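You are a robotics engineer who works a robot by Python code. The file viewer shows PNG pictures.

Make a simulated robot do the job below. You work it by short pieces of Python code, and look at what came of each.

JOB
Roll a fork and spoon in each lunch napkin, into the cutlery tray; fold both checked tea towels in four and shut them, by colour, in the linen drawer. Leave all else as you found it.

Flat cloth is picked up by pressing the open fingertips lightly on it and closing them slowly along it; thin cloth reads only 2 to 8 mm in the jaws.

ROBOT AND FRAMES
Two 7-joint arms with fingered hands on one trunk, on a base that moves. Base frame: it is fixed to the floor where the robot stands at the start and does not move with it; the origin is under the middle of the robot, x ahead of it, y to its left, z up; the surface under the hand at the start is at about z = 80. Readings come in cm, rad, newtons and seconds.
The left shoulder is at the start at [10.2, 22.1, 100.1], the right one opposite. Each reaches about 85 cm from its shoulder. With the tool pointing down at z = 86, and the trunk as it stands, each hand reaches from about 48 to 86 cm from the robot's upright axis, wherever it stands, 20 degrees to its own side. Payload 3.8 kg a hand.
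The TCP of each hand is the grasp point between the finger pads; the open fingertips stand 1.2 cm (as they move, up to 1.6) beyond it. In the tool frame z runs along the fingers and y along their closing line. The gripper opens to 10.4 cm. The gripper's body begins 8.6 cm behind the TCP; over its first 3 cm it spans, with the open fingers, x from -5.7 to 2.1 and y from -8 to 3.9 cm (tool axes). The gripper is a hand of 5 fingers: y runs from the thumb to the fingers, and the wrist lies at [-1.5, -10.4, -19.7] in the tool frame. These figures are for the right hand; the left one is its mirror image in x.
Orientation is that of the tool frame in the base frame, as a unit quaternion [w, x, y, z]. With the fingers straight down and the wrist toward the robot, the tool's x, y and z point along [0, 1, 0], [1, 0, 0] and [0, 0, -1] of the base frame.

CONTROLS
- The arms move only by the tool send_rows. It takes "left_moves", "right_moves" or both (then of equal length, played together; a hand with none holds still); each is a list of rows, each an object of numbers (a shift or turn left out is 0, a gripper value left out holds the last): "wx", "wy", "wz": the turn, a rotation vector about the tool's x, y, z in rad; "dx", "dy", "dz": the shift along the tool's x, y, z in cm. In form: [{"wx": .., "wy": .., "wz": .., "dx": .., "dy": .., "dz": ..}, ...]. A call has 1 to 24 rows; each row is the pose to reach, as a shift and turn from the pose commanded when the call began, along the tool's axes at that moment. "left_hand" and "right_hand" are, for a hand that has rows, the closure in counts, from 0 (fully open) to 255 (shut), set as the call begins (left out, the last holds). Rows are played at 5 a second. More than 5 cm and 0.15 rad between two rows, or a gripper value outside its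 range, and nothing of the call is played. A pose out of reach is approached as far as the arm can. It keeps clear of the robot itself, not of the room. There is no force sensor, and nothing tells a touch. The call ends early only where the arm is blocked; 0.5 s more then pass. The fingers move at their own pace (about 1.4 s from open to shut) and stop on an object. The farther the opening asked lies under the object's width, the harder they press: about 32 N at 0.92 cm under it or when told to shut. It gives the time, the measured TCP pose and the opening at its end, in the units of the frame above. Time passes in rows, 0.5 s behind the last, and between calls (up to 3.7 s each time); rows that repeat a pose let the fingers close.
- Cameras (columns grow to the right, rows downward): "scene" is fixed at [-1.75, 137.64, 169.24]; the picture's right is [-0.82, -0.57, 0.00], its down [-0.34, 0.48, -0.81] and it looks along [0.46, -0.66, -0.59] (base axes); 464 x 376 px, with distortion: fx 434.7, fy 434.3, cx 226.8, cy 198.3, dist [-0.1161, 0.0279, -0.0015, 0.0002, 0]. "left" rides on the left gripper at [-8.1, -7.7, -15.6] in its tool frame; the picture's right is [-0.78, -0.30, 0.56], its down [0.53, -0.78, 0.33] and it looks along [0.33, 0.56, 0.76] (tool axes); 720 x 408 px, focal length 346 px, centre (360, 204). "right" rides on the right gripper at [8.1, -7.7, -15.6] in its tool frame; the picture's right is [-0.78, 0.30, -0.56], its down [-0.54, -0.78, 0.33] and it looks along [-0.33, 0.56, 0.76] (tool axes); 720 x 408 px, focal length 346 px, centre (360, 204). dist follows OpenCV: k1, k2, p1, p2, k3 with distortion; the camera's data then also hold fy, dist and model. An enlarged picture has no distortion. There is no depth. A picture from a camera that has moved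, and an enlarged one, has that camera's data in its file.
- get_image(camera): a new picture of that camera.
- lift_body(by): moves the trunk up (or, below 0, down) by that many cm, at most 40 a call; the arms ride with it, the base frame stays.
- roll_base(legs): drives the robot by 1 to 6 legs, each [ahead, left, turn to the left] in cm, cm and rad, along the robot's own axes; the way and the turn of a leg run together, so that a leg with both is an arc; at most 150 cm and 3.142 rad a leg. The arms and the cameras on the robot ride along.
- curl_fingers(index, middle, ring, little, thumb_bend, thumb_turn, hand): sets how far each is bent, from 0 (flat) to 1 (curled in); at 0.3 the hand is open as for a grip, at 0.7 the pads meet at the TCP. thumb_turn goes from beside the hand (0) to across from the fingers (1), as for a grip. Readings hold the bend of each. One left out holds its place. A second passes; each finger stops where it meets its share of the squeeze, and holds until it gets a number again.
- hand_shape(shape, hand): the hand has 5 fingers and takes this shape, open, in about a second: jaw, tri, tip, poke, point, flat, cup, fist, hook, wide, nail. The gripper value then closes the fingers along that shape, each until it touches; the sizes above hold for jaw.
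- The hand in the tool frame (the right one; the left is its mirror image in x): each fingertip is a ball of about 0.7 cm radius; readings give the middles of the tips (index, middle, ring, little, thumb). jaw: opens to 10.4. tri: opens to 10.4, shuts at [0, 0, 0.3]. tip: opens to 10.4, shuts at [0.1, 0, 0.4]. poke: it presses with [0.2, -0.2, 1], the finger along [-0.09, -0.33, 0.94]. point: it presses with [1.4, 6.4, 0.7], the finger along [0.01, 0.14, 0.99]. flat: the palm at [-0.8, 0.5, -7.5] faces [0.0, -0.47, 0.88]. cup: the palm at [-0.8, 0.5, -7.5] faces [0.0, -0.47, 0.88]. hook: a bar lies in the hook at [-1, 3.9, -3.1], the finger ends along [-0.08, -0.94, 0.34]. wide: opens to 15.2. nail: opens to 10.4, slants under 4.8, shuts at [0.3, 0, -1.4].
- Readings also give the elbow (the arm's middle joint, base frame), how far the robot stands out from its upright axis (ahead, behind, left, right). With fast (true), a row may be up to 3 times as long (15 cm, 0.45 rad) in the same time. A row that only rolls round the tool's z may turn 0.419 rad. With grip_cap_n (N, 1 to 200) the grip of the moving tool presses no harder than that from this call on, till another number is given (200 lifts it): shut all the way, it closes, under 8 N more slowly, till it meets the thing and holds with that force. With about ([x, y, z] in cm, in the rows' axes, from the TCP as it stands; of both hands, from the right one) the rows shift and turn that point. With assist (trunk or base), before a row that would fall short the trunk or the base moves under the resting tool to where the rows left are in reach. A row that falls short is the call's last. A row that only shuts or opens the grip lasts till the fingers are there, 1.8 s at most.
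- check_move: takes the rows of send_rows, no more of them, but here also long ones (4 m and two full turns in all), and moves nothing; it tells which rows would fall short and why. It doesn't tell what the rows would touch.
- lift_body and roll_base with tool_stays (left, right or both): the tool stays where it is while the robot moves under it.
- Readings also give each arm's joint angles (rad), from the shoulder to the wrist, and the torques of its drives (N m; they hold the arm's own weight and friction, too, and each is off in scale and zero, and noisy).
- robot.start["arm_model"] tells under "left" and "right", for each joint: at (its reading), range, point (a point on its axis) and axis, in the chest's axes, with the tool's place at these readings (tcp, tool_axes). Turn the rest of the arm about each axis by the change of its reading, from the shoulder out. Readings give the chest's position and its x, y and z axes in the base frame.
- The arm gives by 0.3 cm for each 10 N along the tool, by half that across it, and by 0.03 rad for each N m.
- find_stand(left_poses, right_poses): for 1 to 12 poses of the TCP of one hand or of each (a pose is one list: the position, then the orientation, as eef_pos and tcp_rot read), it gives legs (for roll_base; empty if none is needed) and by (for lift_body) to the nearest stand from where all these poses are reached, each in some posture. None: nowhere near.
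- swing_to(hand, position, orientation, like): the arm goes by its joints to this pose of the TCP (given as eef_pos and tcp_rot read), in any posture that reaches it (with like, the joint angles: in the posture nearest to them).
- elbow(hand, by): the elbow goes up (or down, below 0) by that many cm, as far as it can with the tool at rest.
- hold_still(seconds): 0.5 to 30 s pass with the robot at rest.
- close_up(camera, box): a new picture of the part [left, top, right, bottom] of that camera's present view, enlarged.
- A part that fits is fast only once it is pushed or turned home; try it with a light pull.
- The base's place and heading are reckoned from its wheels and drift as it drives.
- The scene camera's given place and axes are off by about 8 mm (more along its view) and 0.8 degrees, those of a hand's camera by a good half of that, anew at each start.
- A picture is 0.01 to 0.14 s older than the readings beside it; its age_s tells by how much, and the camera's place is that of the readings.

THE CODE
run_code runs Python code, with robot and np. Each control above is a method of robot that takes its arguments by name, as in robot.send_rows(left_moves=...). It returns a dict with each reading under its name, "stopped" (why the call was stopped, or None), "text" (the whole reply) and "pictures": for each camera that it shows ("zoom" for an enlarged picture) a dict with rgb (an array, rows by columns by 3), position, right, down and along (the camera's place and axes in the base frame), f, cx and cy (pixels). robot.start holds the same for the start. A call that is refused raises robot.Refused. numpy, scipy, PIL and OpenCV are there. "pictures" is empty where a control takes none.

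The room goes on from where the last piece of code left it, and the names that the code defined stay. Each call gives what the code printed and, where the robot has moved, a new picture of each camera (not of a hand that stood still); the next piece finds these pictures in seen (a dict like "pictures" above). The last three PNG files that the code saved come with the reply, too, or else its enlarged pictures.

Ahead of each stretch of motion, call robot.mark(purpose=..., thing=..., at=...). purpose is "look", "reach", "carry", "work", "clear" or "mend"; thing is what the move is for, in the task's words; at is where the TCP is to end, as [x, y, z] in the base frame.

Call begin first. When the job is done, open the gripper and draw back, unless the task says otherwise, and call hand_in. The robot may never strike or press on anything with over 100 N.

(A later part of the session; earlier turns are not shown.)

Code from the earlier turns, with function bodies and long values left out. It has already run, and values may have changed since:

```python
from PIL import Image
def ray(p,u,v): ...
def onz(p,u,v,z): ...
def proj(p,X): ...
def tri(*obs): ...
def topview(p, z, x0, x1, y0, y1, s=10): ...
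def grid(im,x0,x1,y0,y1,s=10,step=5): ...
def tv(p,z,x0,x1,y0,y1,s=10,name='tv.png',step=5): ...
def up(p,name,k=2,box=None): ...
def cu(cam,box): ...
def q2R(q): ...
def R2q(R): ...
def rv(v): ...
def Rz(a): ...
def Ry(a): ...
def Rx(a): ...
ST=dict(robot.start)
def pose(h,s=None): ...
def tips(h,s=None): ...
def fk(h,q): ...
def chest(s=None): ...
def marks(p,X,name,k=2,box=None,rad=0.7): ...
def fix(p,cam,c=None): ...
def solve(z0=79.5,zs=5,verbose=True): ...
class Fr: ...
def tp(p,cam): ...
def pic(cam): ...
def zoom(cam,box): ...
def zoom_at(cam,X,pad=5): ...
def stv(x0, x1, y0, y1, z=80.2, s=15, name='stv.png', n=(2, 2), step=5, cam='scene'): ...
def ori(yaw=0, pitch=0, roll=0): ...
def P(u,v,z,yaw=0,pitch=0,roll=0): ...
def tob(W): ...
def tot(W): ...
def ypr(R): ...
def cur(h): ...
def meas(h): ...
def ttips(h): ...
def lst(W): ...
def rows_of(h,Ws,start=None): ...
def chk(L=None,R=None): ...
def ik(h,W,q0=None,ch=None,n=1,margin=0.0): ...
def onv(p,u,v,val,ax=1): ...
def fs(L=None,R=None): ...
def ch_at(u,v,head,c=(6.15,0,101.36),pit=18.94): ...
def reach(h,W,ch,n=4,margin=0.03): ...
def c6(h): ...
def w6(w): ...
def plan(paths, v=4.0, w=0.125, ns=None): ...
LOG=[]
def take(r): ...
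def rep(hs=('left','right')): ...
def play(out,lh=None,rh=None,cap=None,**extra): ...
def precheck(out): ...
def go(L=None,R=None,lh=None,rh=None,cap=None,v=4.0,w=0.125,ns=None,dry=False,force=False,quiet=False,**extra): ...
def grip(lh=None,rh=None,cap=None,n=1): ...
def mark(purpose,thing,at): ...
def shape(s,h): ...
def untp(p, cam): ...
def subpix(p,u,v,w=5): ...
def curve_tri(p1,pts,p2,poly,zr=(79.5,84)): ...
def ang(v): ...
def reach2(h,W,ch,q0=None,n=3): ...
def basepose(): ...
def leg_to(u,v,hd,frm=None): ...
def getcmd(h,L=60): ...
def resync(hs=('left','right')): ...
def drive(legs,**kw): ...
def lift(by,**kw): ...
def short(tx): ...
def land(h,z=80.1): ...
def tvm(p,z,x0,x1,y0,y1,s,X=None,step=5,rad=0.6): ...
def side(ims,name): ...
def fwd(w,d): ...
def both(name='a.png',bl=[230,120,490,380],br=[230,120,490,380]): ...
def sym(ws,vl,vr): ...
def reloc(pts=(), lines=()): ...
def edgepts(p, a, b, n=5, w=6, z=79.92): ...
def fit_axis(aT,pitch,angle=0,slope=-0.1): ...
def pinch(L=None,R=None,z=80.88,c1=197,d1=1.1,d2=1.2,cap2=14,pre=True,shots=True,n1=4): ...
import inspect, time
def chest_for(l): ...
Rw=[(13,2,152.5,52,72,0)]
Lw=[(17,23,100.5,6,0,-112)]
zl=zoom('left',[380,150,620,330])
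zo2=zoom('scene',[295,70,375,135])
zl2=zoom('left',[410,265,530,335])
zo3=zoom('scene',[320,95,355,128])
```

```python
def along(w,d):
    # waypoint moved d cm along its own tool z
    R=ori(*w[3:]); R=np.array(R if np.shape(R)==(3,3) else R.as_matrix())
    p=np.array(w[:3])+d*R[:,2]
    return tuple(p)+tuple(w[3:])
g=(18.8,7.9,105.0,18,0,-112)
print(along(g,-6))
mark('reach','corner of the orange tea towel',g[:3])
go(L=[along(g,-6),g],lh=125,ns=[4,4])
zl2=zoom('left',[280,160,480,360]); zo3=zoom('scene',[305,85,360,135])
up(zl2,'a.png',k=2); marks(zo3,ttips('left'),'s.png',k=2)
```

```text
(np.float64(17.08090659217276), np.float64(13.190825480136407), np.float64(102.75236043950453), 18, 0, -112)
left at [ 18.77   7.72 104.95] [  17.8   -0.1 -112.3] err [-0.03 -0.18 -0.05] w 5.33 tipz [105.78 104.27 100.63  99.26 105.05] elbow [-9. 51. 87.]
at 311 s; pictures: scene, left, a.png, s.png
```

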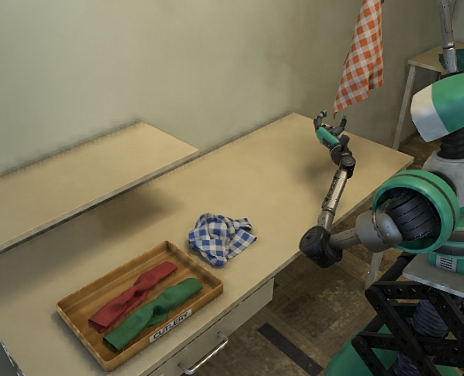

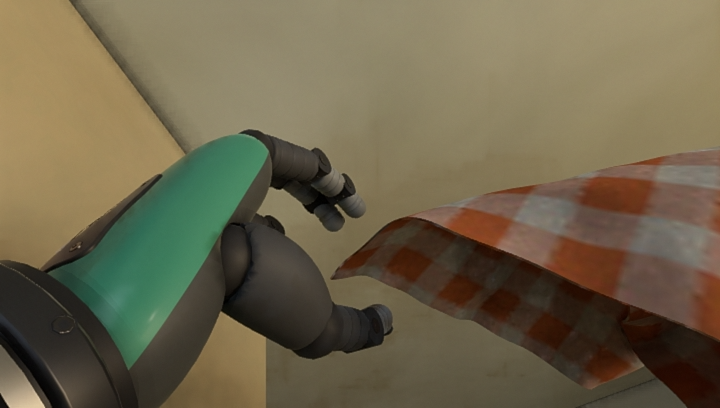

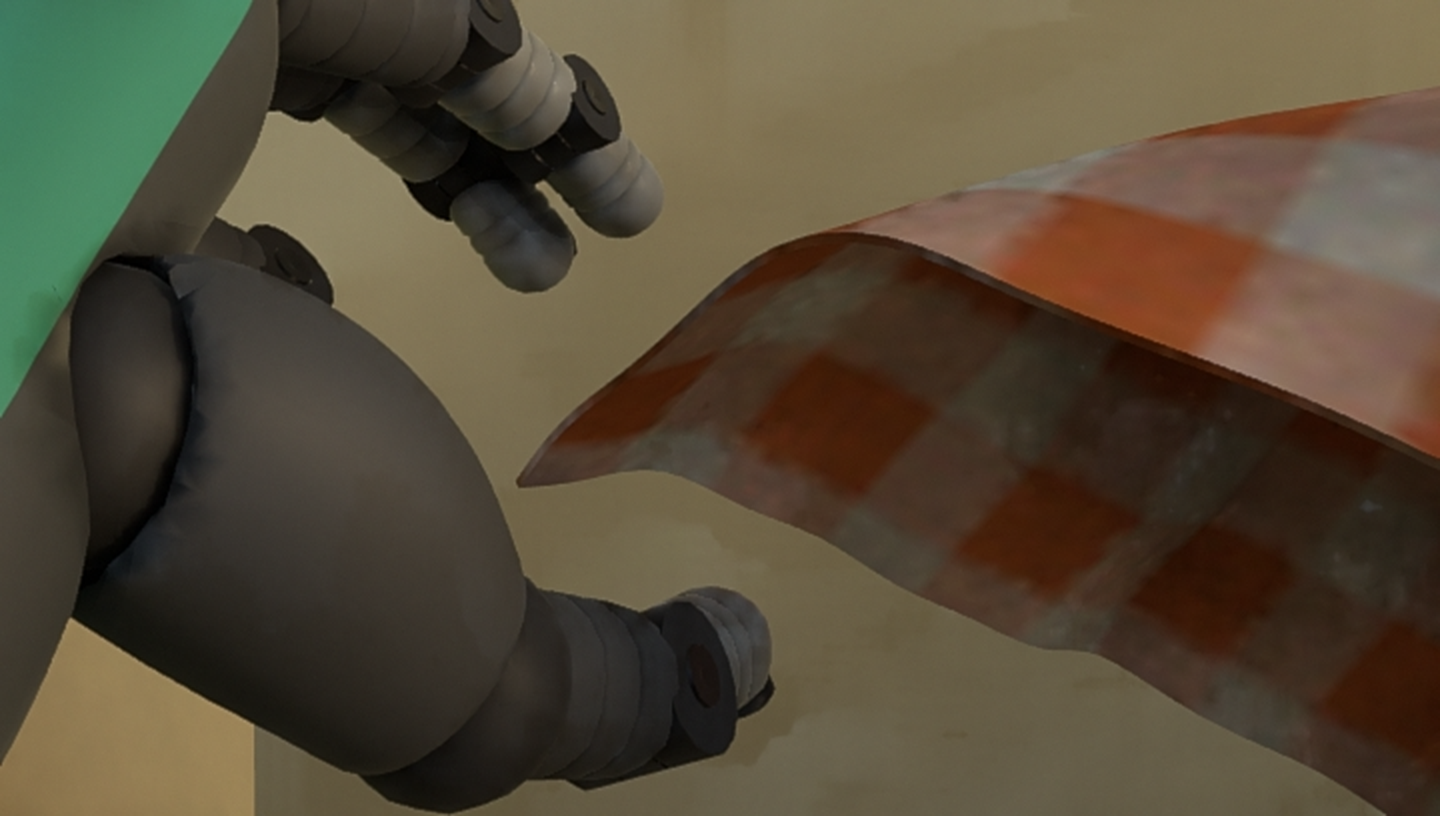

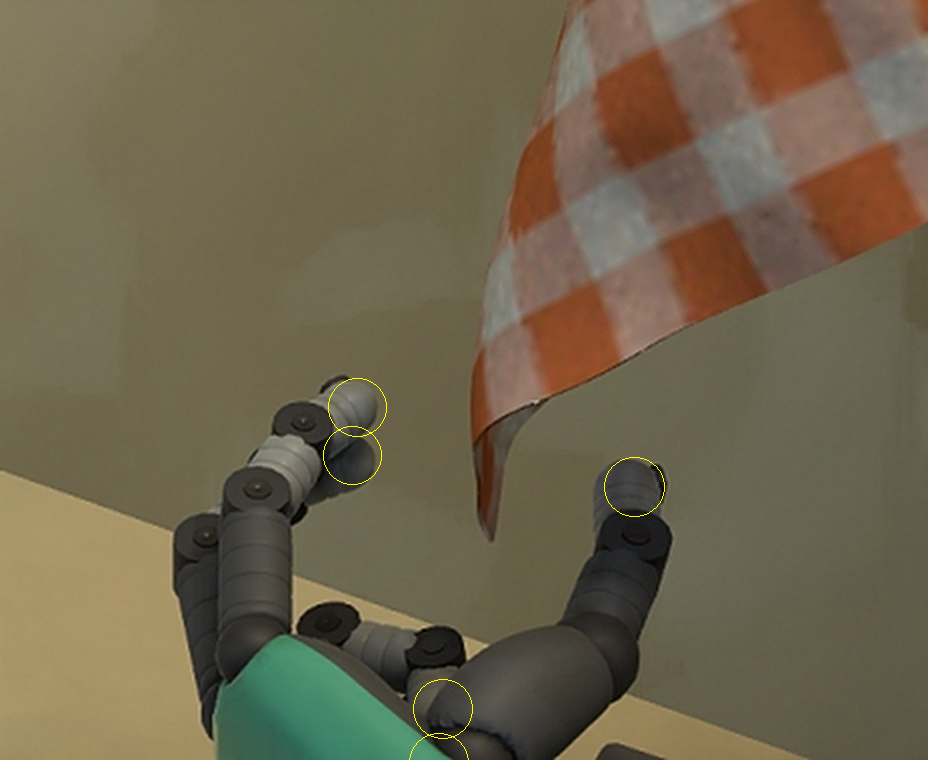

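```python
def totool(h,X):
    c=c6(h); R=ori(*c[3:]); R=np.array(R if np.shape(R)==(3,3) else R.as_matrix())
    return (R.T@(np.array(X)-np.array(c[:3]))).round(2)
tip=tri((zl2,519/2,486/2),(zo3,491/2,541/2),(zl,360/2,737/2)); print(tip,totool('left',tip[0]))
for a,b,c,d in [(565,427,385,718),(667,335,470,692),(715,298,520,680),(1000,280,745,722),(650,470,465,705),(925,590,660,775)]:
    t=tri((zl2,a/2,b/2),(zl,c/2,d/2)); print(t,totool('left',t[0]))
t=tri((zl2,1000/2,280/2),(zo3,545/2,397/2)); print(t,totool('left',t[0]))
```

```text
(array([ 18.6,   7.6, 103.2]), [0.09, 0.2, 0.18]) [ 1.75 -0.28 -0.47]
(array([ 18.95,   7.84, 104.  ]), [0.16, 0.16]) [ 0.97  0.12 -0.28]
(array([ 18.24,   9.47, 105.73]), [0.26, 0.26]) [-1.3  -0.05 -1.27]
(array([ 17.8 ,  10.22, 106.53]), [0.19, 0.19]) [-2.36 -0.23 -1.76]
(array([ 15.21,  11.62, 109.33]), [0.07, 0.07]) [-5.75 -2.27 -2.69]
(array([ 18.72,   6.93, 105.25]), [0.3, 0.3]) [ 0.1  -0.38  0.93]
(array([ 16.45,   5.39, 108.27]), [0.43, 0.43]) [-2.41 -3.01  2.77]
(array([ 14.95,  12.05, 109.27]), [0.09, 0.09]) [-5.88 -2.38 -3.16]
at 311 s; pictures: none, as the robot has not moved
```

```python
def rel(h,d):
    c=c6(h); R=ori(*c[3:]); R=np.array(R if np.shape(R)==(3,3) else R.as_matrix())
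    return tuple(np.array(c[:3])+R@np.array(d))+tuple(c[3:])
g=rel('left',(-0.8,0,-0.1))
go(L=[g,g],lh=255,cap=14,ns=[1,6])
zl2=zoom('left',[280,160,480,360]); zo3=zoom('scene',[305,85,360,135])
side([Image.fromarray(zl2['rgb']),Image.fromarray(zo3['rgb'])],'c.png'); print(ST['left_fingertips'])
```

```text
left at [ 18.68   8.31 105.6 ] [  17.8   -0.1 -112.3] err [ 0.    0.03 -0.1 ] w 0.02 tipz [106.57 104.97 101.28  99.91 105.69] elbow [-8. 51. 88.]
[[-0.87, 0.25, 0.44], [0.87, 0.63, 0.47], [2.42, -0.69, -5.5], [3.66, -0.78, -6.07], [0.02, -1.2, 0.27]]
at 313 s; pictures: scene, left, c.png
```

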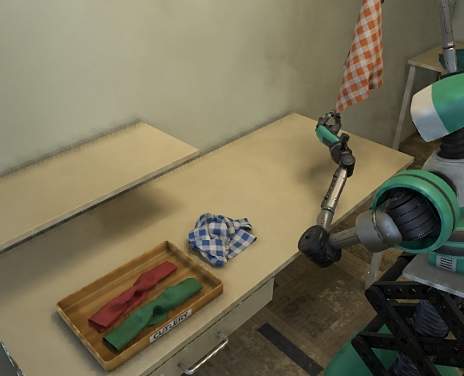

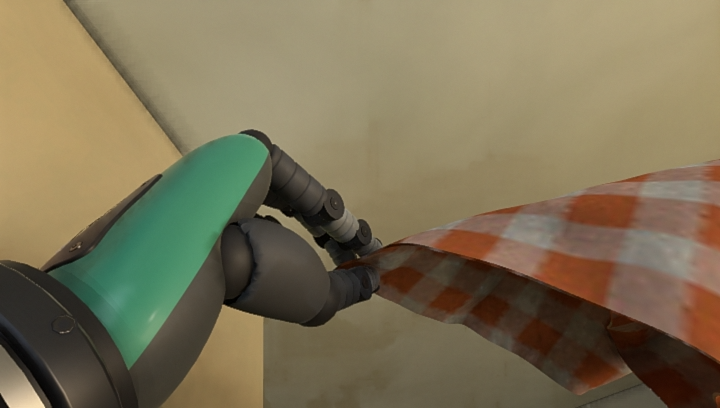

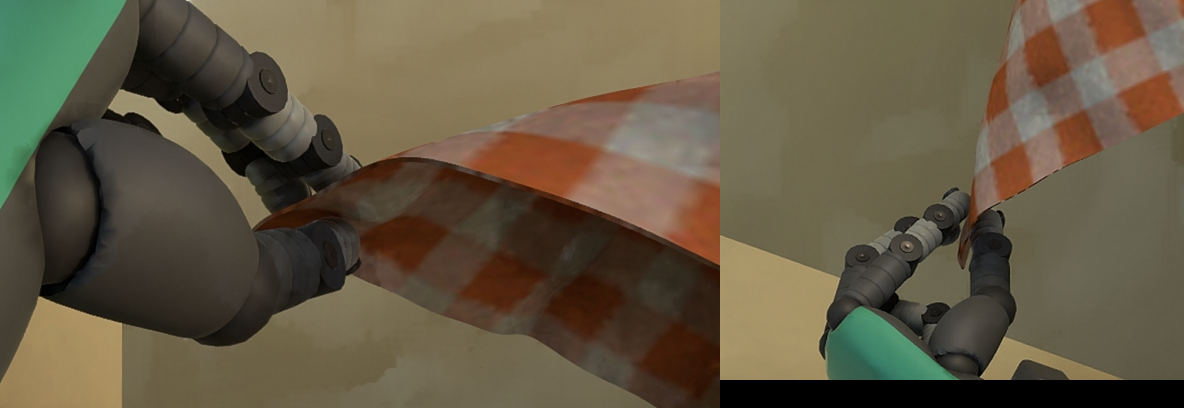

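```python
Lw=[(18,16,114,10,10,-85),(17,24,127,5,28,-40),(16,25,139,0,45,5),(16,25,141,0,47,10)]
Rw=[(13,-4,146,40,62,0),(14,-8,132,22,45,5),(14,-6,117,8,25,25),(14,0,107,0,10,55)]
go(L=Lw,R=Rw,ns=[5,6,6,5],dry=True)
mark('work','spread the orange tea towel',(16,25,141))
t0=time.time()
go(L=Lw,R=Rw,ns=[5,6,6,5])
print(time.time()-t0)
```

```text
24 rows left hand would fall short: row 8, 9, 10, 11, 12, 13, 14, 15, 16, 17, 18, 19, 20, 21, 22, 23, 24 (row 8: joint 1, 5 at its end (1 is at the shoulder); short by 2.4 cm and 0.122 rad; another posture of the arm reaches the last pose; with assist the robot looks for a place from which the rows are in reach)
left fingertips at the last pose, as now bent (base frame): [[48.6, 16.1, 140.8], [48.8, 17.7, 141.1], [43.0, 19.3, 145.1], [42.8, 20.5, 145.7], [47.9, 17.3, 140.1]]
right fingertips at the last pose, as now bent (base frame): [[41.6, -6.6, 107.4], [41.5, -7.7, 105.9], [39.9, -13.9, 108.6], [39.7, -14.9, 107.8], [40.2, -6.7, 106.6]]
left hand would fall short: row 8, 9, 10, 11, 12, 13, 14, 15, 16, 17, 18, 19, 20, 21, 22, 23, 24 (row 8: joint 1, 5 at its end (1 is at the shoulder); short by 2.4 cm and 0.122 rad; another posture of the arm reaches the last pose; with assist the robot looks for a place from which the rows are in reach)
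left fingertips at the last pose, as now bent (base frame): [[48.6, 16.1, 140.8], [48.8, 17.7, 141.1], [43.0, 19.3, 145.1], [42.8, 20.5, 145.7], [47.9, 17.3, 140.1]]
right fingertips at the last pose, as now bent (base frame): [[41.6, -6.6, 107.4], [41.5, -7.7, 105.9], [39.9, -13.9, 108.6], [39.7, -14.9, 107.8], [40.2, -6.7, 106.6]]
Traceback (most recent call last):
  File "code149", line 6, in <module>
    go(L=Lw,R=Rw,ns=[5,6,6,5])
    ~~^^^^^^^^^^^^^^^^^^^^^^^^
  File "code14", line 68, in go
    if 'fall short' in tx and not force: print(tx);raise Exception('would fall short')
                                                   ^^^^^^^^^^^^^^^^^^^^^^^^^^^^^^^^^^^
Exception: would fall short
at 314 s; pictures: scene
```

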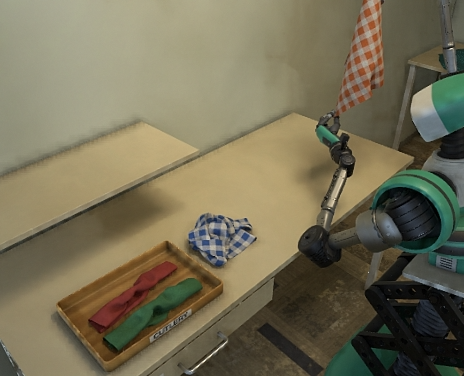

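```python
am=robot.start['arm_model']['left']
print(ST['left_joint angles'])
print(am.keys() if isinstance(am,dict) else am)
try:
    print([j['range'] for j in am['joints']])
except Exception as e: print(am)
for k in range(-14,0):
    r=LOG[k]
    if isinstance(r,dict) and 'left_joint angles' in r: print(r['t'],r['left_joint angles'],r.get('left_elbow'))
```

```text
[0.969, 0.183, -1.108, 1.785, 2.297, 0.653, 0.077]
dict_keys(['at', 'range', 'point', 'axis', 'slides', 'tcp', 'tool_axes'])
{'at': [0.40666, 1.11509, 0.88, 2.2972, 1.44042, -2.0101, 0.38868], 'range': [[-1.15192, 2.96706], [-0.40143, 2.56563], [-2.56563, 2.56563], [0.03491, 2.51327], [-2.86234, 2.86234], [-2.00713, 2.00713], [-3.00197, 3.00197]], 'point': [[3.96, 15.2, 0.02], [3.96, 22.1, 0.02], [5.49, 29.97, -3.52], [9.97, 49.33, -9.15], [12.19, 48.38, 1.48], [14.8, 40.73, 22.27], [19.35, 40.73, 19.19]], 'axis': [[0.0, -1.0, -0.0001], [0.9183, 0.0, 0.3958], [-0.1742, -0.898, 0.404], [0.9343, -0.2803, -0.2203], [-0.1169, 0.3429, -0.9321], [-0.2125, -0.9254, -0.3138], [-0.8283, 0.0003, 0.5603]], 'slides': [False, False, False, False, False, False, False], 'tcp': [31.07, 39.23, 7.0], 'tool_axes': [[0.0002, 1.0, -0.0002], [0.9459, -0.0001, 0.3243], [0.3243, -0.0002, -0.9459]]}
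255.1 [1.873, 0.81, -0.958, 1.813, 1.084, -1.494, 0.71] [51.32, 129.06, 111.98]
257.5 [1.873, 0.81, -0.958, 1.813, 1.084, -1.496, 0.71] [51.32, 129.06, 111.98]
261.0 [1.873, 0.81, -0.958, 1.813, 1.084, -1.494, 0.71] [51.32, 129.06, 111.98]
264.5 [1.74, 0.496, -1.127, 1.408, 0.785, -1.176, 0.726] [55.28, 120.42, 108.19]
269.1 [1.73, 0.483, -1.131, 1.382, 0.777, -1.154, 0.719] [55.23, 119.93, 107.73]
271.2 [1.806, 0.476, -1.108, 1.368, 0.813, -1.196, 0.695] [55.04, 119.89, 110.31]
275.5 [2.251, 0.658, -0.92, 1.735, 0.609, -1.375, 0.826] [50.18, 125.51, 120.83]
283.7 [2.251, 0.658, -0.92, 1.735, 0.609, -1.375, 0.826] [31.75, 60.03, 120.78]
297.7 [1.29, 1.77, -1.276, 2.201, 0.883, -0.6, 0.846] [11.19, 77.46, 110.55]
299.9 [1.368, 1.826, -1.056, 2.192, 1.531, -0.77, 0.527] [9.18, 77.17, 111.72]
303.1 [1.319, 1.347, -1.196, 2.215, 2.292, -0.099, 0.658] [21.51, 74.08, 104.67]
306.6 [0.569, 0.543, -0.689, 1.991, 1.904, 0.047, 0.555] [20.95, 59.45, 84.63]
310.8 [0.958, 0.173, -1.112, 1.765, 2.262, 0.644, 0.101] [28.51, 46.71, 87.43]
312.8 [0.969, 0.183, -1.108, 1.785, 2.297, 0.653, 0.077] [28.95, 47.12, 87.79]
at 314 s; pictures: none, as the robot has not moved
```

```python
def dry(L=None,R=None,ns=None,**k):
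    import io,contextlib
    s=io.StringIO()
    with contextlib.redirect_stdout(s): go(L=L,R=R,ns=ns,dry=True,**k)
    return s.getvalue().split('\n')[0][:330]
cands={
'a':[(17,21,109,8,0,-98),(15,30,116,0,10,-70),(16,30,129,0,30,-30),(16,26,141,0,47,10)],
'b':[(17,20,111,8,0,-90),(15,28,120,-5,5,-55),(16,29,131,-5,30,-20),(16,26,141,0,47,10)],
'c':[(17,18,112,0,0,-85),(16,26,122,-15,10,-50),(16,27,132,-10,30,-20),(16,26,141,0,47,10)],
'd':[(17,22,108,0,0,-95),(15,32,113,-5,0,-65),(16,32,127,-5,25,-25),(16,26,141,0,47,10)],
}
for k,v in cands.items(): print(k,dry(L=v,ns=[5,6,6,6]))
```

```text
a 24 rows every row is in reach
b 23 rows every row is in reach
c 23 rows every row is in reach
d 25 rows every row is in reach
at 314 s; pictures: scene
```

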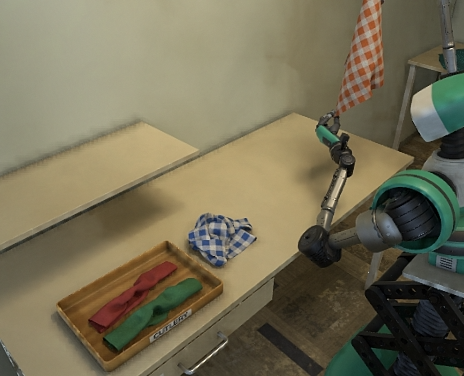

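```python
Lw=cands['b']
Rw=[(13,-2,145,40,62,0),(14,-4,131,22,45,5),(14,-3,117,8,25,25),(14,1,107,0,10,55)]
print([round(np.linalg.norm(np.array(a[:3])-np.array(b[:3])),1) for a,b in zip(Lw,Rw)])
s=dry(L=Lw,R=Rw,ns=[5,6,6,6]); print(s)
t0=time.time()
go(L=Lw,R=Rw,ns=[5,6,6,6])
print(time.time()-t0, ST['left_joint angles'],ST['right_joint angles'])
zs=zoom('scene',[260,0,420,170]); up(zs,'s.png',k=2)
```

```text
[np.float64(40.7), np.float64(33.9), np.float64(35.0), np.float64(42.2)]
23 rows every row is in reach
left at [ 16.05  25.83 140.97] [-0.2 47.  10. ] err [ 0.05 -0.17 -0.03] w 0.02 tipz [140.68 141.05 145.27 145.78 140.02] elbow [-17.  52. 134.]
right at [ 14.09   0.82 107.12] [ 0.1  9.8 55.1] err [ 0.09 -0.18  0.12] w 0.27 tipz [107.47 106.08 108.8  107.89 106.87] elbow [-29. -25. 109.]
34.44864821434021 [2.936, 0.23, -1.731, 1.386, 1.239, -1.421, 1.129] [1.63, 1.672, -1.211, 2.026, 2.321, -0.663, 0.351]
at 320 s; pictures: scene, right, left, s.png
```

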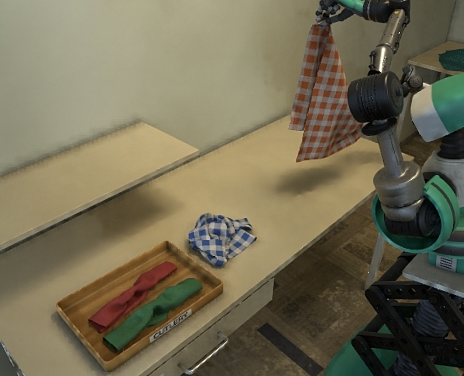

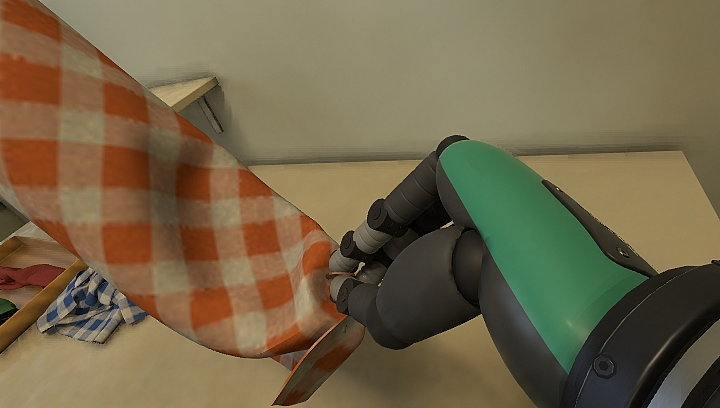

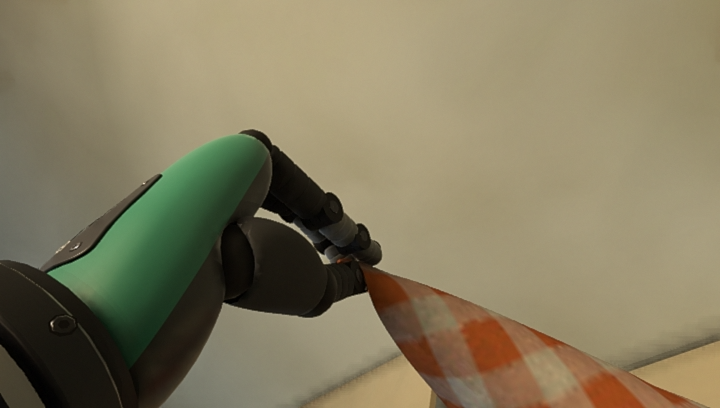

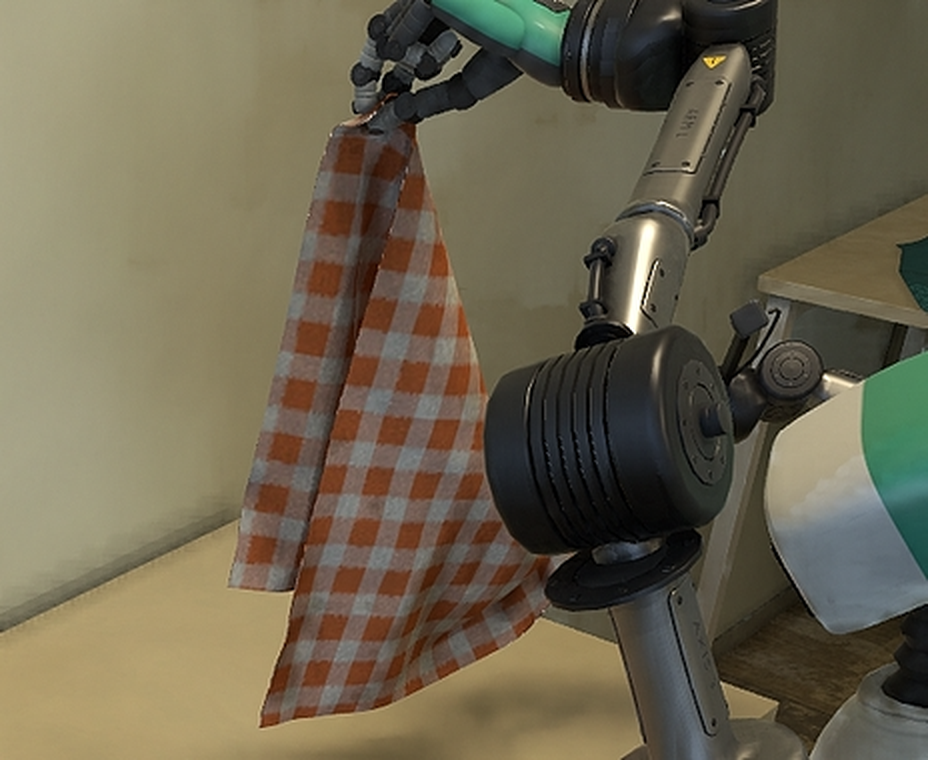

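```python
za=zoom('scene',[285,15,345,95]); zb=zoom('scene',[280,90,345,168])
side([Image.fromarray(za['rgb']).resize((928,760),Image.LANCZOS),Image.fromarray(zb['rgb']).resize((928,760),Image.LANCZOS)],'s.png')
```

```text
at 322 s; pictures: s.png
```

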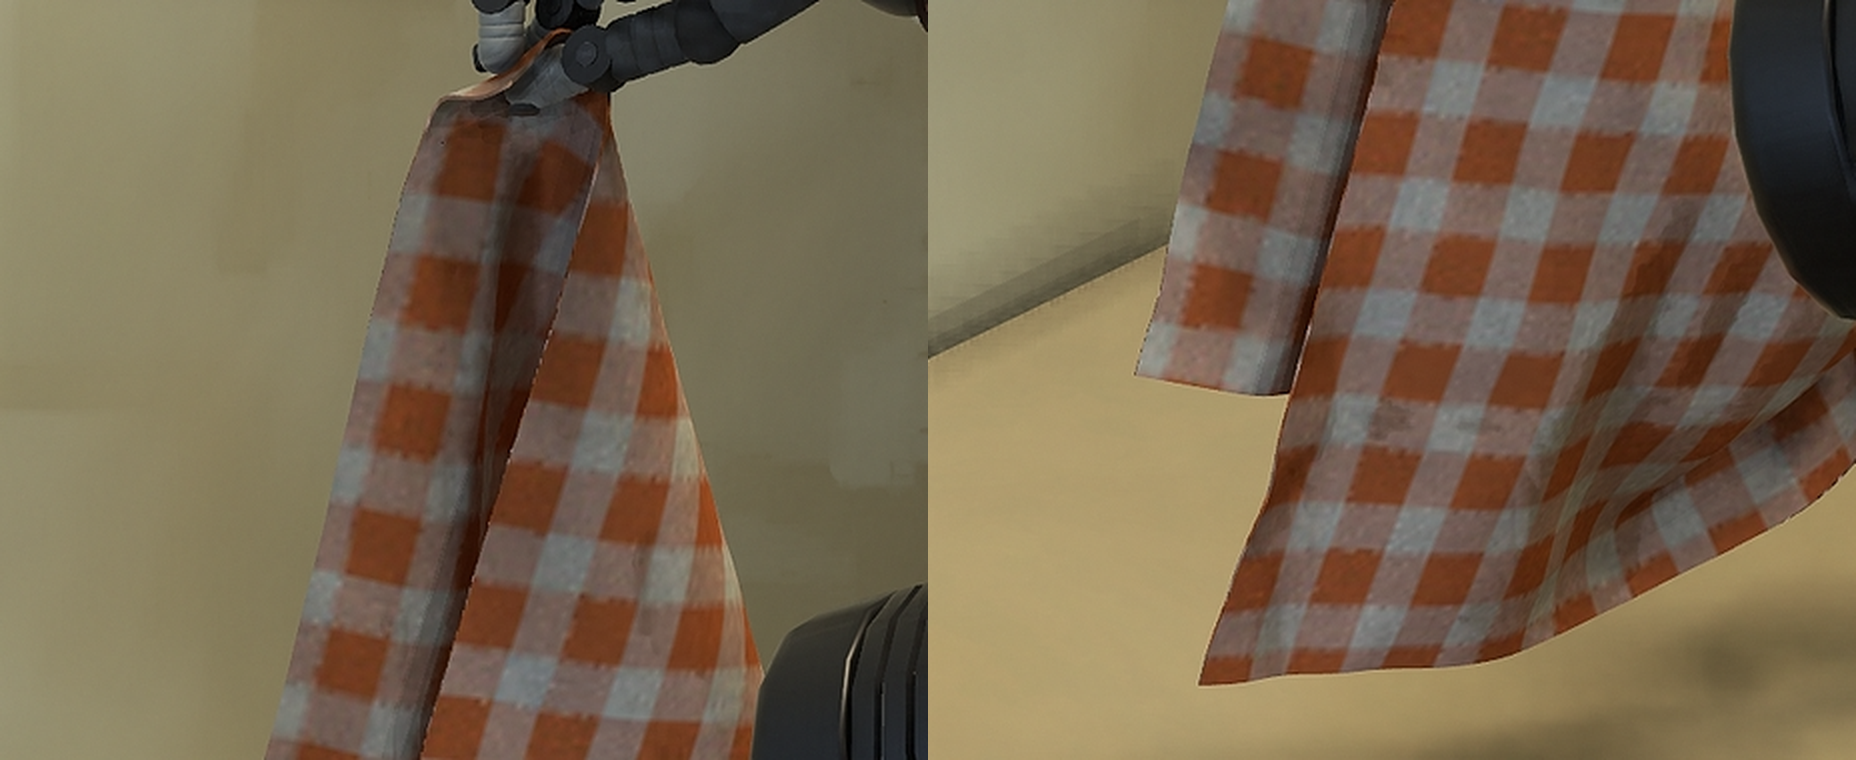

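```python
Rw=[(14,1,107,0,10,55),(11,-7,102,-20,0,85)]
print(dry(R=Rw,ns=[3,6]))
mark('reach','second corner of the orange tea towel',(11,-7,102))
go(R=Rw,rh=115,ns=[3,6])
```

```text
10 rows every row is in reach
right at [ 10.9   -6.93 101.97] [-19.9  -0.   85.1] err [-0.1   0.07 -0.03] w 5.63 tipz [102.8  101.02  99.97  98.92 101.93] elbow [-38. -23. 103.]
at 325 s; pictures: scene, right
```

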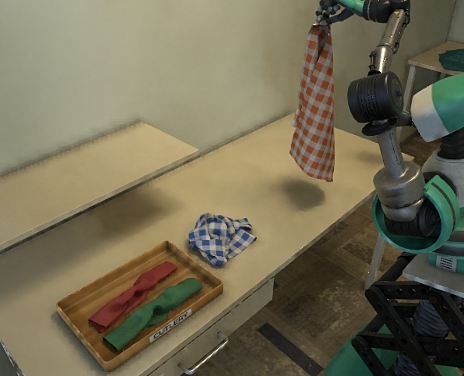

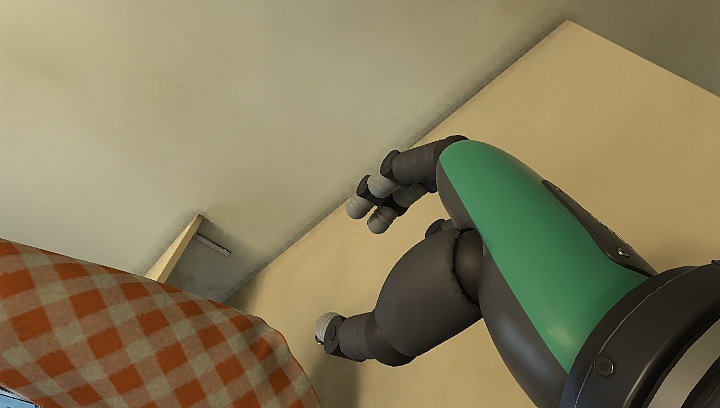

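```python
zs=zoom('scene',[260,10,400,190]); up(zs,'s.png',k=2); pr=pic('right'); up(pr,'a.png',k=2)
```

```text
at 328 s; pictures: s.png, a.png
```

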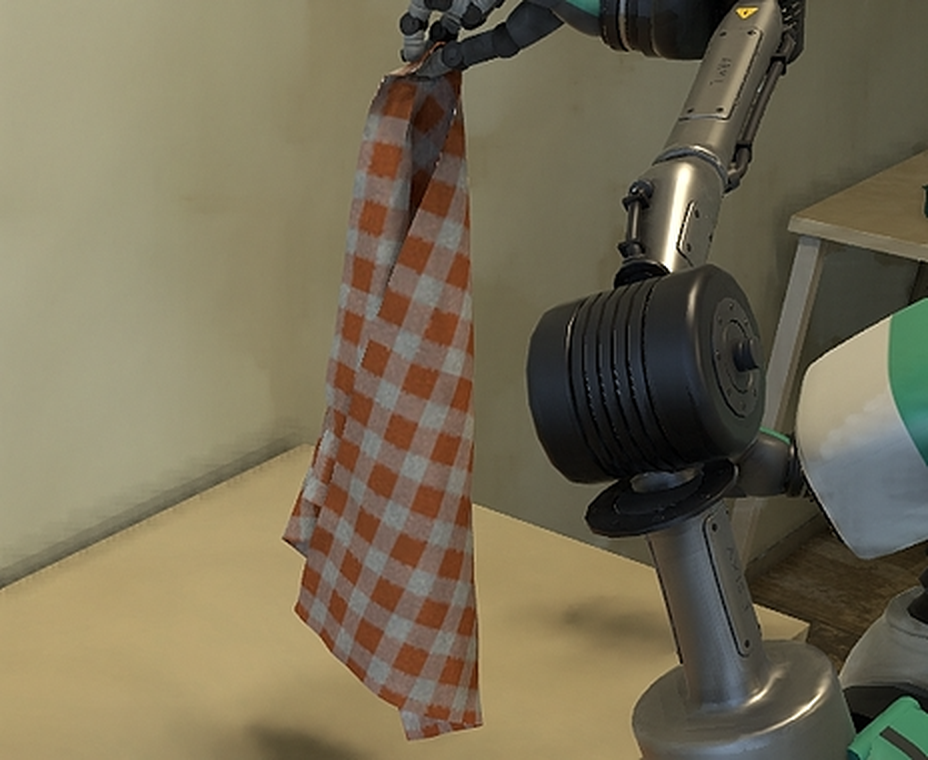

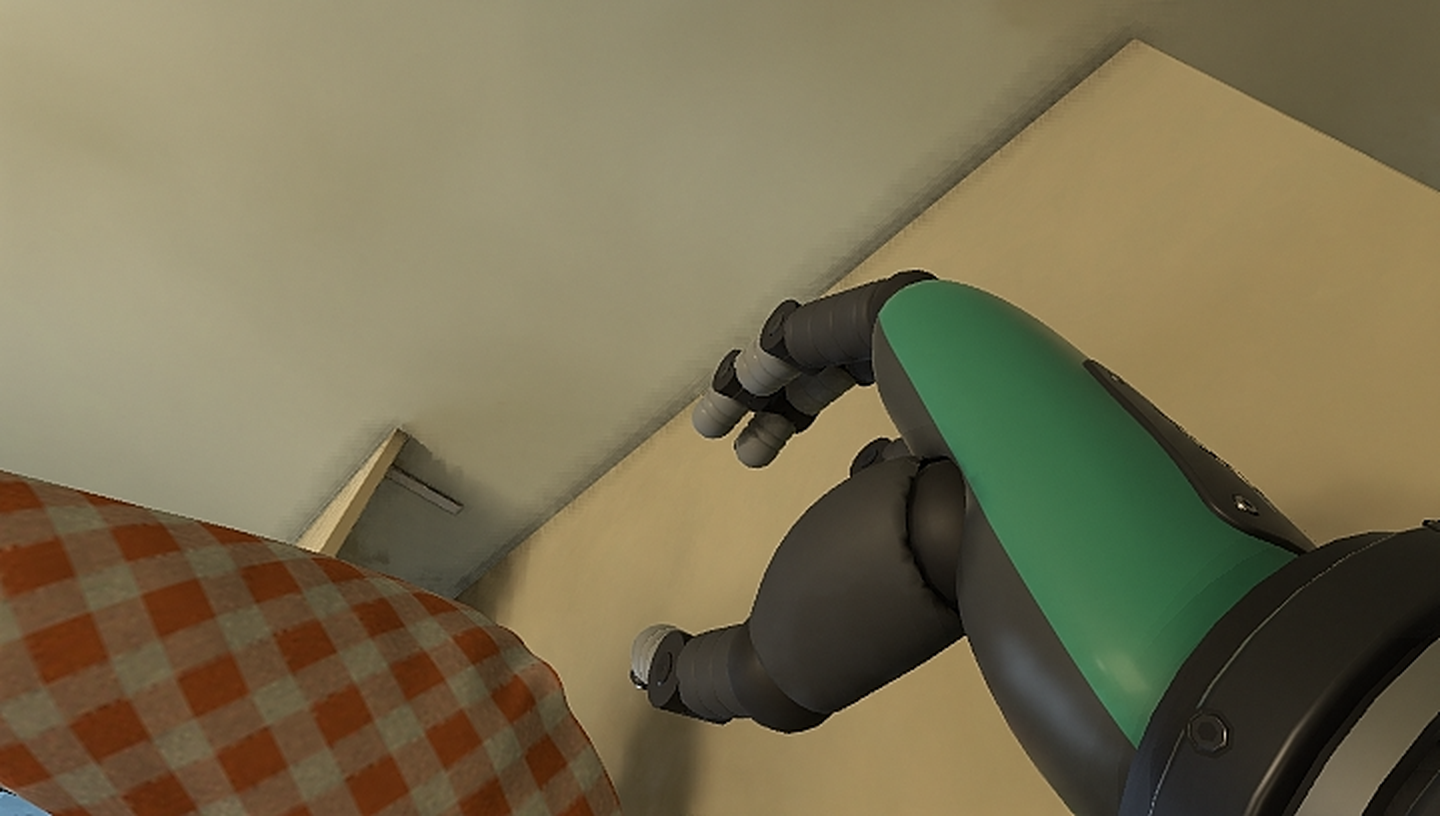

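```python
za=zoom('scene',[280,95,325,160]); zb=zoom('scene',[280,140,345,190])
side([Image.fromarray(za['rgb']).resize((928,760),Image.LANCZOS),Image.fromarray(zb['rgb']).resize((928,760),Image.LANCZOS)],'s.png')
for uu in [12,16,20,24]:
    print(onv(zs,295/2,610/2,uu,0).round(1),onv(zs,283/2,540/2,uu,0).round(1),onv(zs,408/2,740/2,uu,0).round(1),onv(zs,482/2,725/2,uu,0).round(1))
```

```text
[ 12.   41.1 105.7] [ 12.   43.3 112.1] [12.  23.  85.8] [12.  10.7 81.6]
[ 16.   35.5 101.9] [ 16.   37.8 108.7] [16.  16.3 80.8] [16.   3.2 76.3]
[20.  29.9 98.1] [ 20.   32.4 105.3] [20.   9.6 75.8] [20.  -4.2 71.1]
[24.  24.3 94.3] [ 24.   26.9 101.9] [24.   2.9 70.8] [ 24.  -11.7  65.8]
at 332 s; pictures: s.png
```

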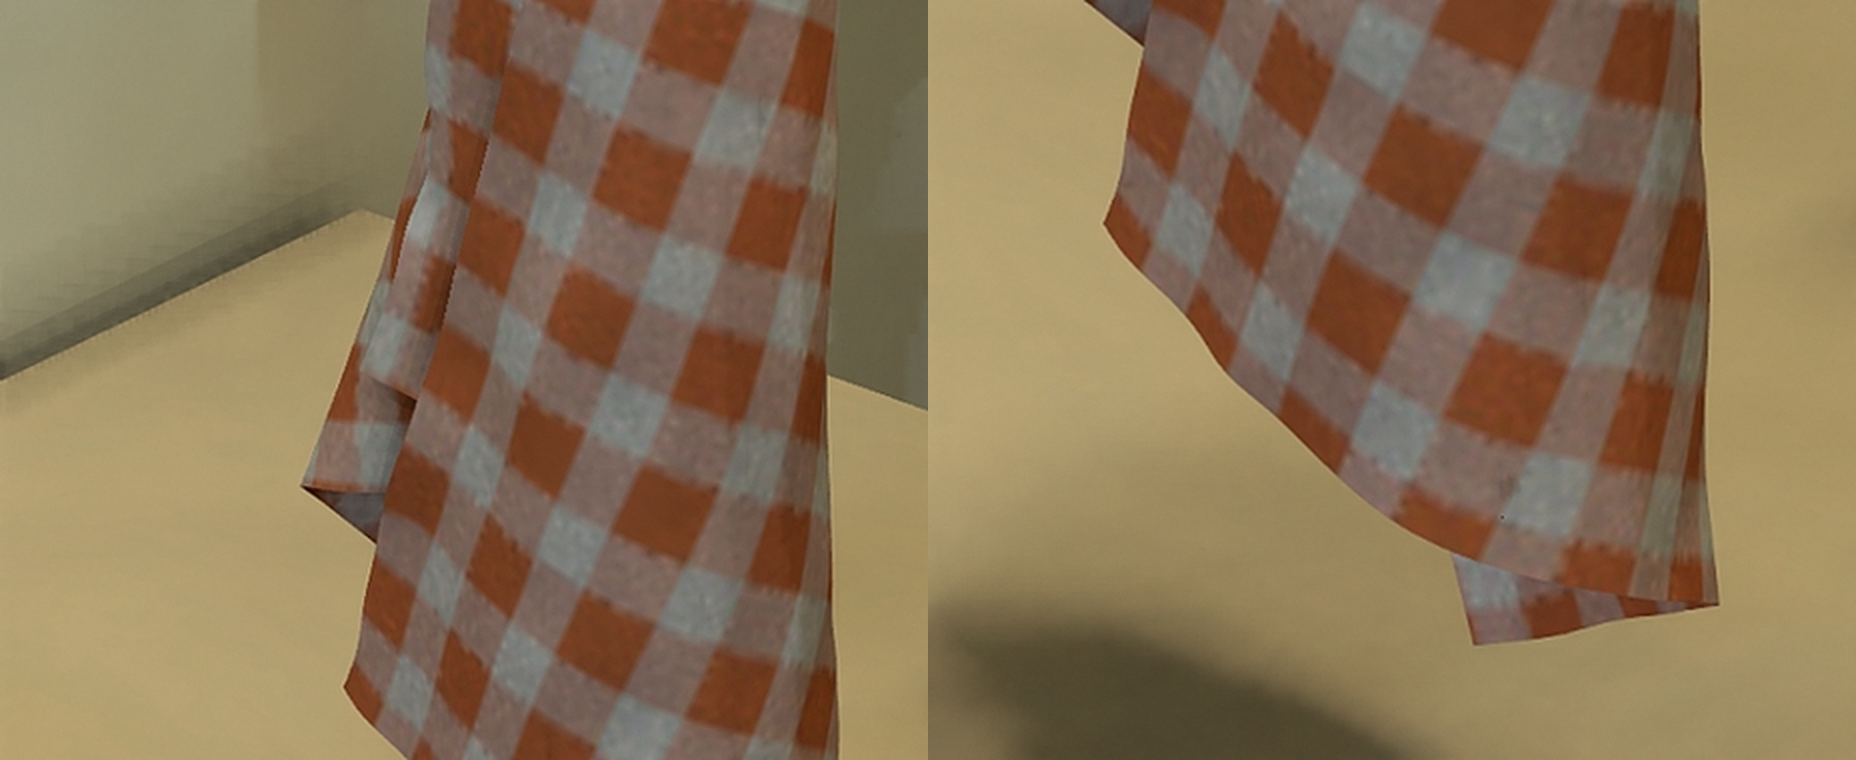

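```python
print(ST['left_joint angles'])
for w in [(13,30,140,30,47,10),(13,30,140,30,30,10),(13,32,140,45,40,0),(13,32,139,45,25,0),(13,34,139,60,35,0),(13,34,139,60,20,-20),(13,34,139,75,30,-20),(13,34,139,90,30,-30),(13,36,139,70,0,-50)]:
    print(w,dry(L=[w],ns=[10])[:200])
```

```text
[2.936, 0.232, -1.733, 1.389, 1.239, -1.417, 1.131]
(13, 30, 140, 30, 47, 10) 10 rows every row is in reach
(13, 30, 140, 30, 30, 10) 10 rows every row is in reach
(13, 32, 140, 45, 40, 0) 10 rows every row is in reach
(13, 32, 139, 45, 25, 0) 10 rows every row is in reach
(13, 34, 139, 60, 35, 0) 10 rows left hand would fall short: row 10 (row 10: joint 1, 6 at its end (1 is at the shoulder); short by 0.5 cm and 0.052 rad; the last pose is in reach with the trunk moved by 5.0 cm; with assist t
(13, 34, 139, 60, 20, -20) 10 rows every row is in reach
(13, 34, 139, 75, 30, -20) 10 rows left hand would fall short: row 9, 10 (row 9: joint 1, 6 at its end (1 is at the shoulder); short by 0.6 cm and 0.07 rad; the last pose is in reach with the trunk moved by 5.0 cm; with assist 
(13, 34, 139, 90, 30, -30) 12 rows left hand would fall short: row 10, 11, 12 (row 10: joint 1, 6 at its end (1 is at the shoulder); short by 0.9 cm and 0.122 rad; the last pose is in reach with the trunk moved by 5.0 cm; with 
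(13, 36, 139, 70, 0, -50) 14 rows every row is in reach
at 332 s; pictures: scene
```

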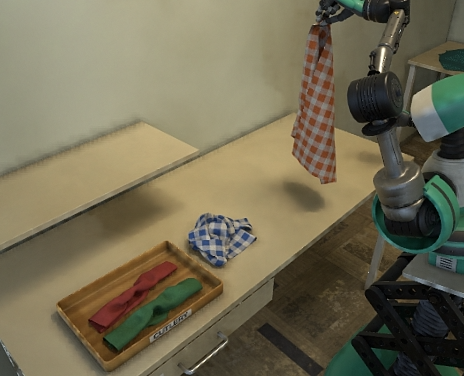

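```python
Lw=[(12,30,140.5,50,30,-10)]; Rw=[(10,0,104,10,0,60)]
s=dry(L=Lw,R=Rw,ns=[10]); print(s)
mark('work','turn the orange tea towel to get its second corner',(12,30,140.5))
if 'every row' in s: go(L=Lw,R=Rw,ns=[10])
```

```text
10 rows every row is in reach
left at [ 11.96  30.07 140.46] [ 49.9  30.3 -10. ] err [-0.04  0.07 -0.04] w 0.02 tipz [140.33 140.12 145.34 145.64 139.54] elbow [-16.  44. 134.]
right at [ 10.07   0.16 103.89] [10.   0.1 59.9] err [ 0.07  0.16 -0.11] w 5.63 tipz [104.42 102.93 104.5  103.82 103.69] elbow [-29. -25. 108.]
at 335 s; pictures: scene, right, left
```

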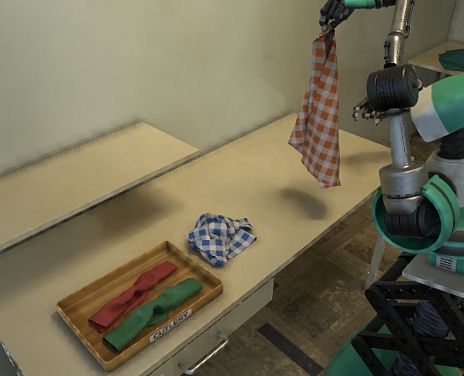

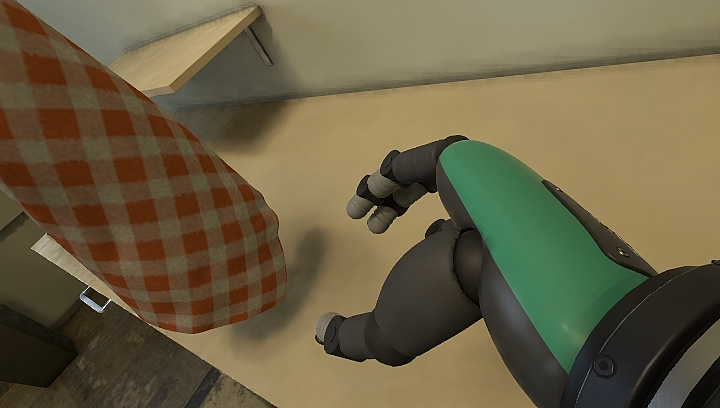

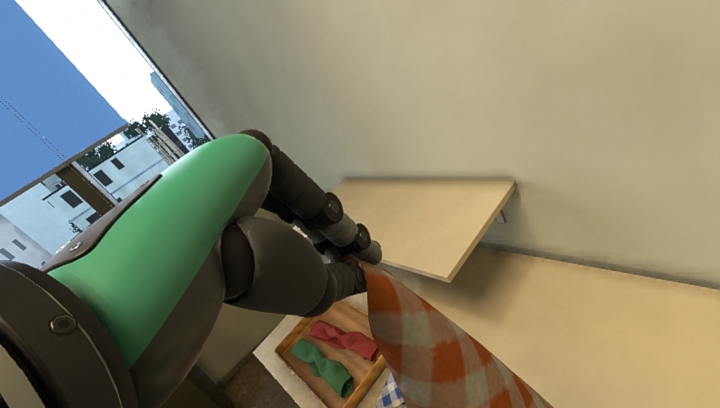

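```python
zs=zoom('scene',[260,10,400,200]); up(zs,'s.png',k=2); pr=pic('right'); up(pr,'a.png',k=2)
```

```text
at 337 s; pictures: s.png, a.png
```

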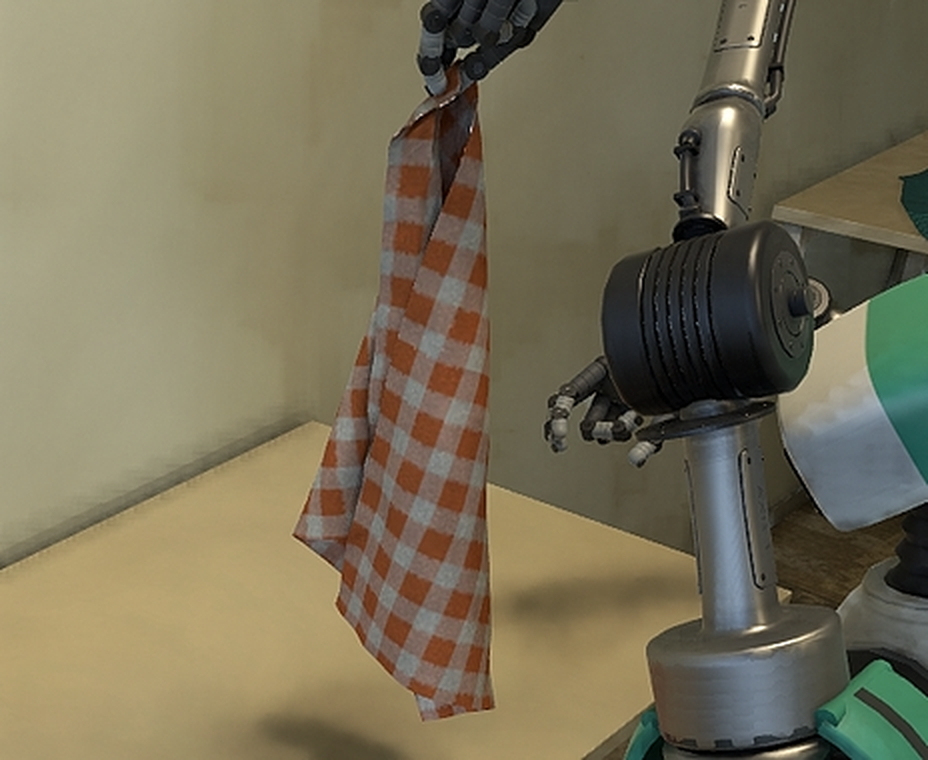

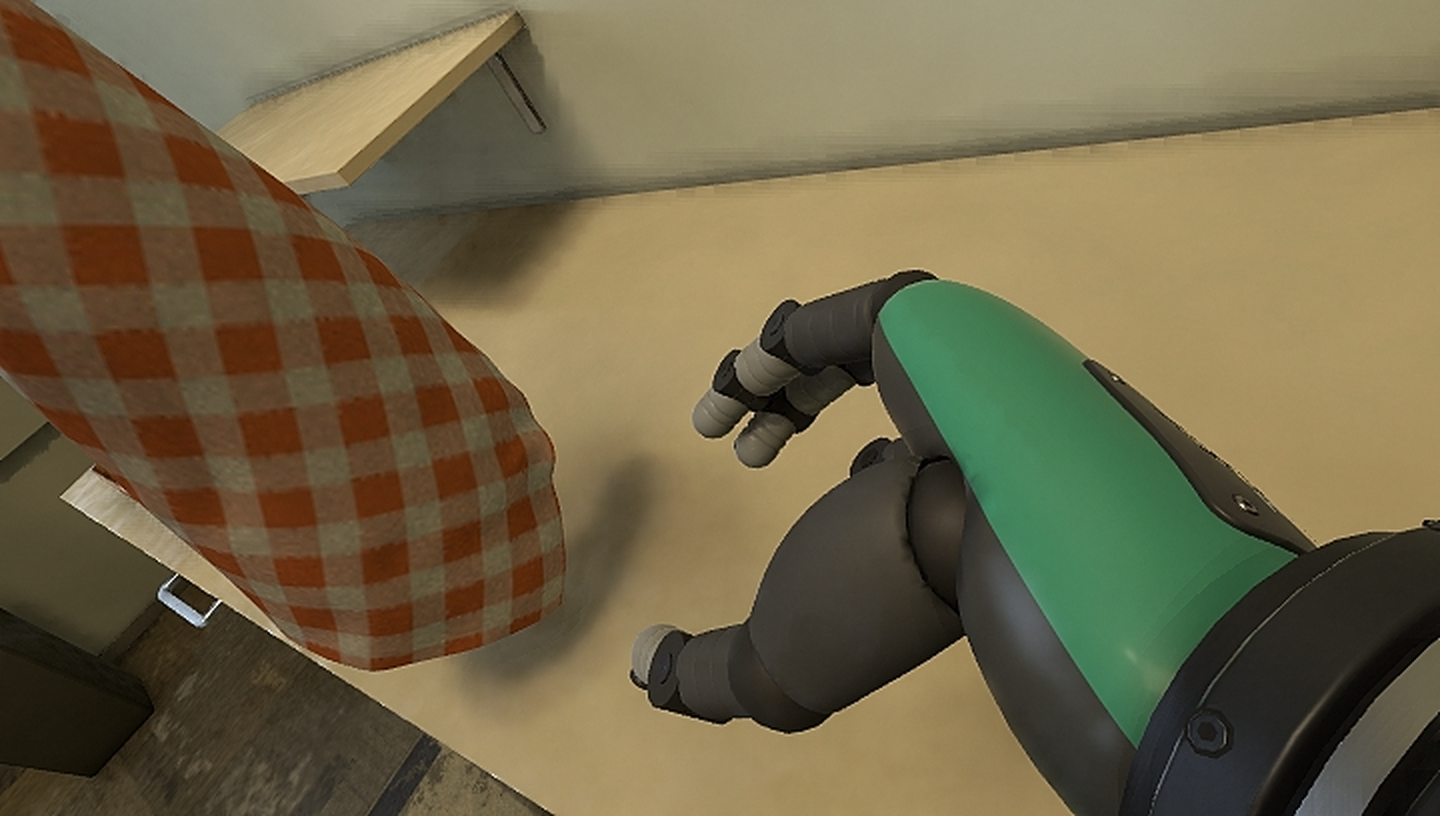

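```python
print('A',tri((pr,562/2,603/2),(zs,422/2,720/2)),'fold',tri((pr,372/2,670/2),(zs,494/2,708/2)))
print('shadow',onz(pr,640/2,460/2,79.92).round(1),onz(pr,480/2,700/2,79.92).round(1))
for uu in [8,11,14,17,20]:
    p=onv(zs,337/2,603/2,uu,0); q=onv(zs,293/2,535/2,uu,0); print(p.round(1),np.linalg.norm(p-np.array([12,30,140])).round(1),q.round(1))
za=zoom('scene',[280,95,345,195]); up(za,'s.png',k=2)
```

```text
A (array([10.85, 22.5 , 84.05]), [0.06, 0.06]) fold (array([ 2.22, 25.94, 90.99]), [0.08, 0.08])
shadow [24.7 27.3 79.9] [ 3.4 28.4 79.9]
[  8.   42.2 105.5] 36.8 [  8.   48.5 113.6]
[ 11.   37.8 102.5] 38.3 [ 11.   44.4 111. ]
[14.  33.3 99.5] 40.7 [ 14.   40.2 108.3]
[17.  28.9 96.4] 43.9 [ 17.   36.1 105.7]
[20.  24.5 93.4] 47.6 [ 20.  32. 103.]
at 337 s; pictures: s.png
```

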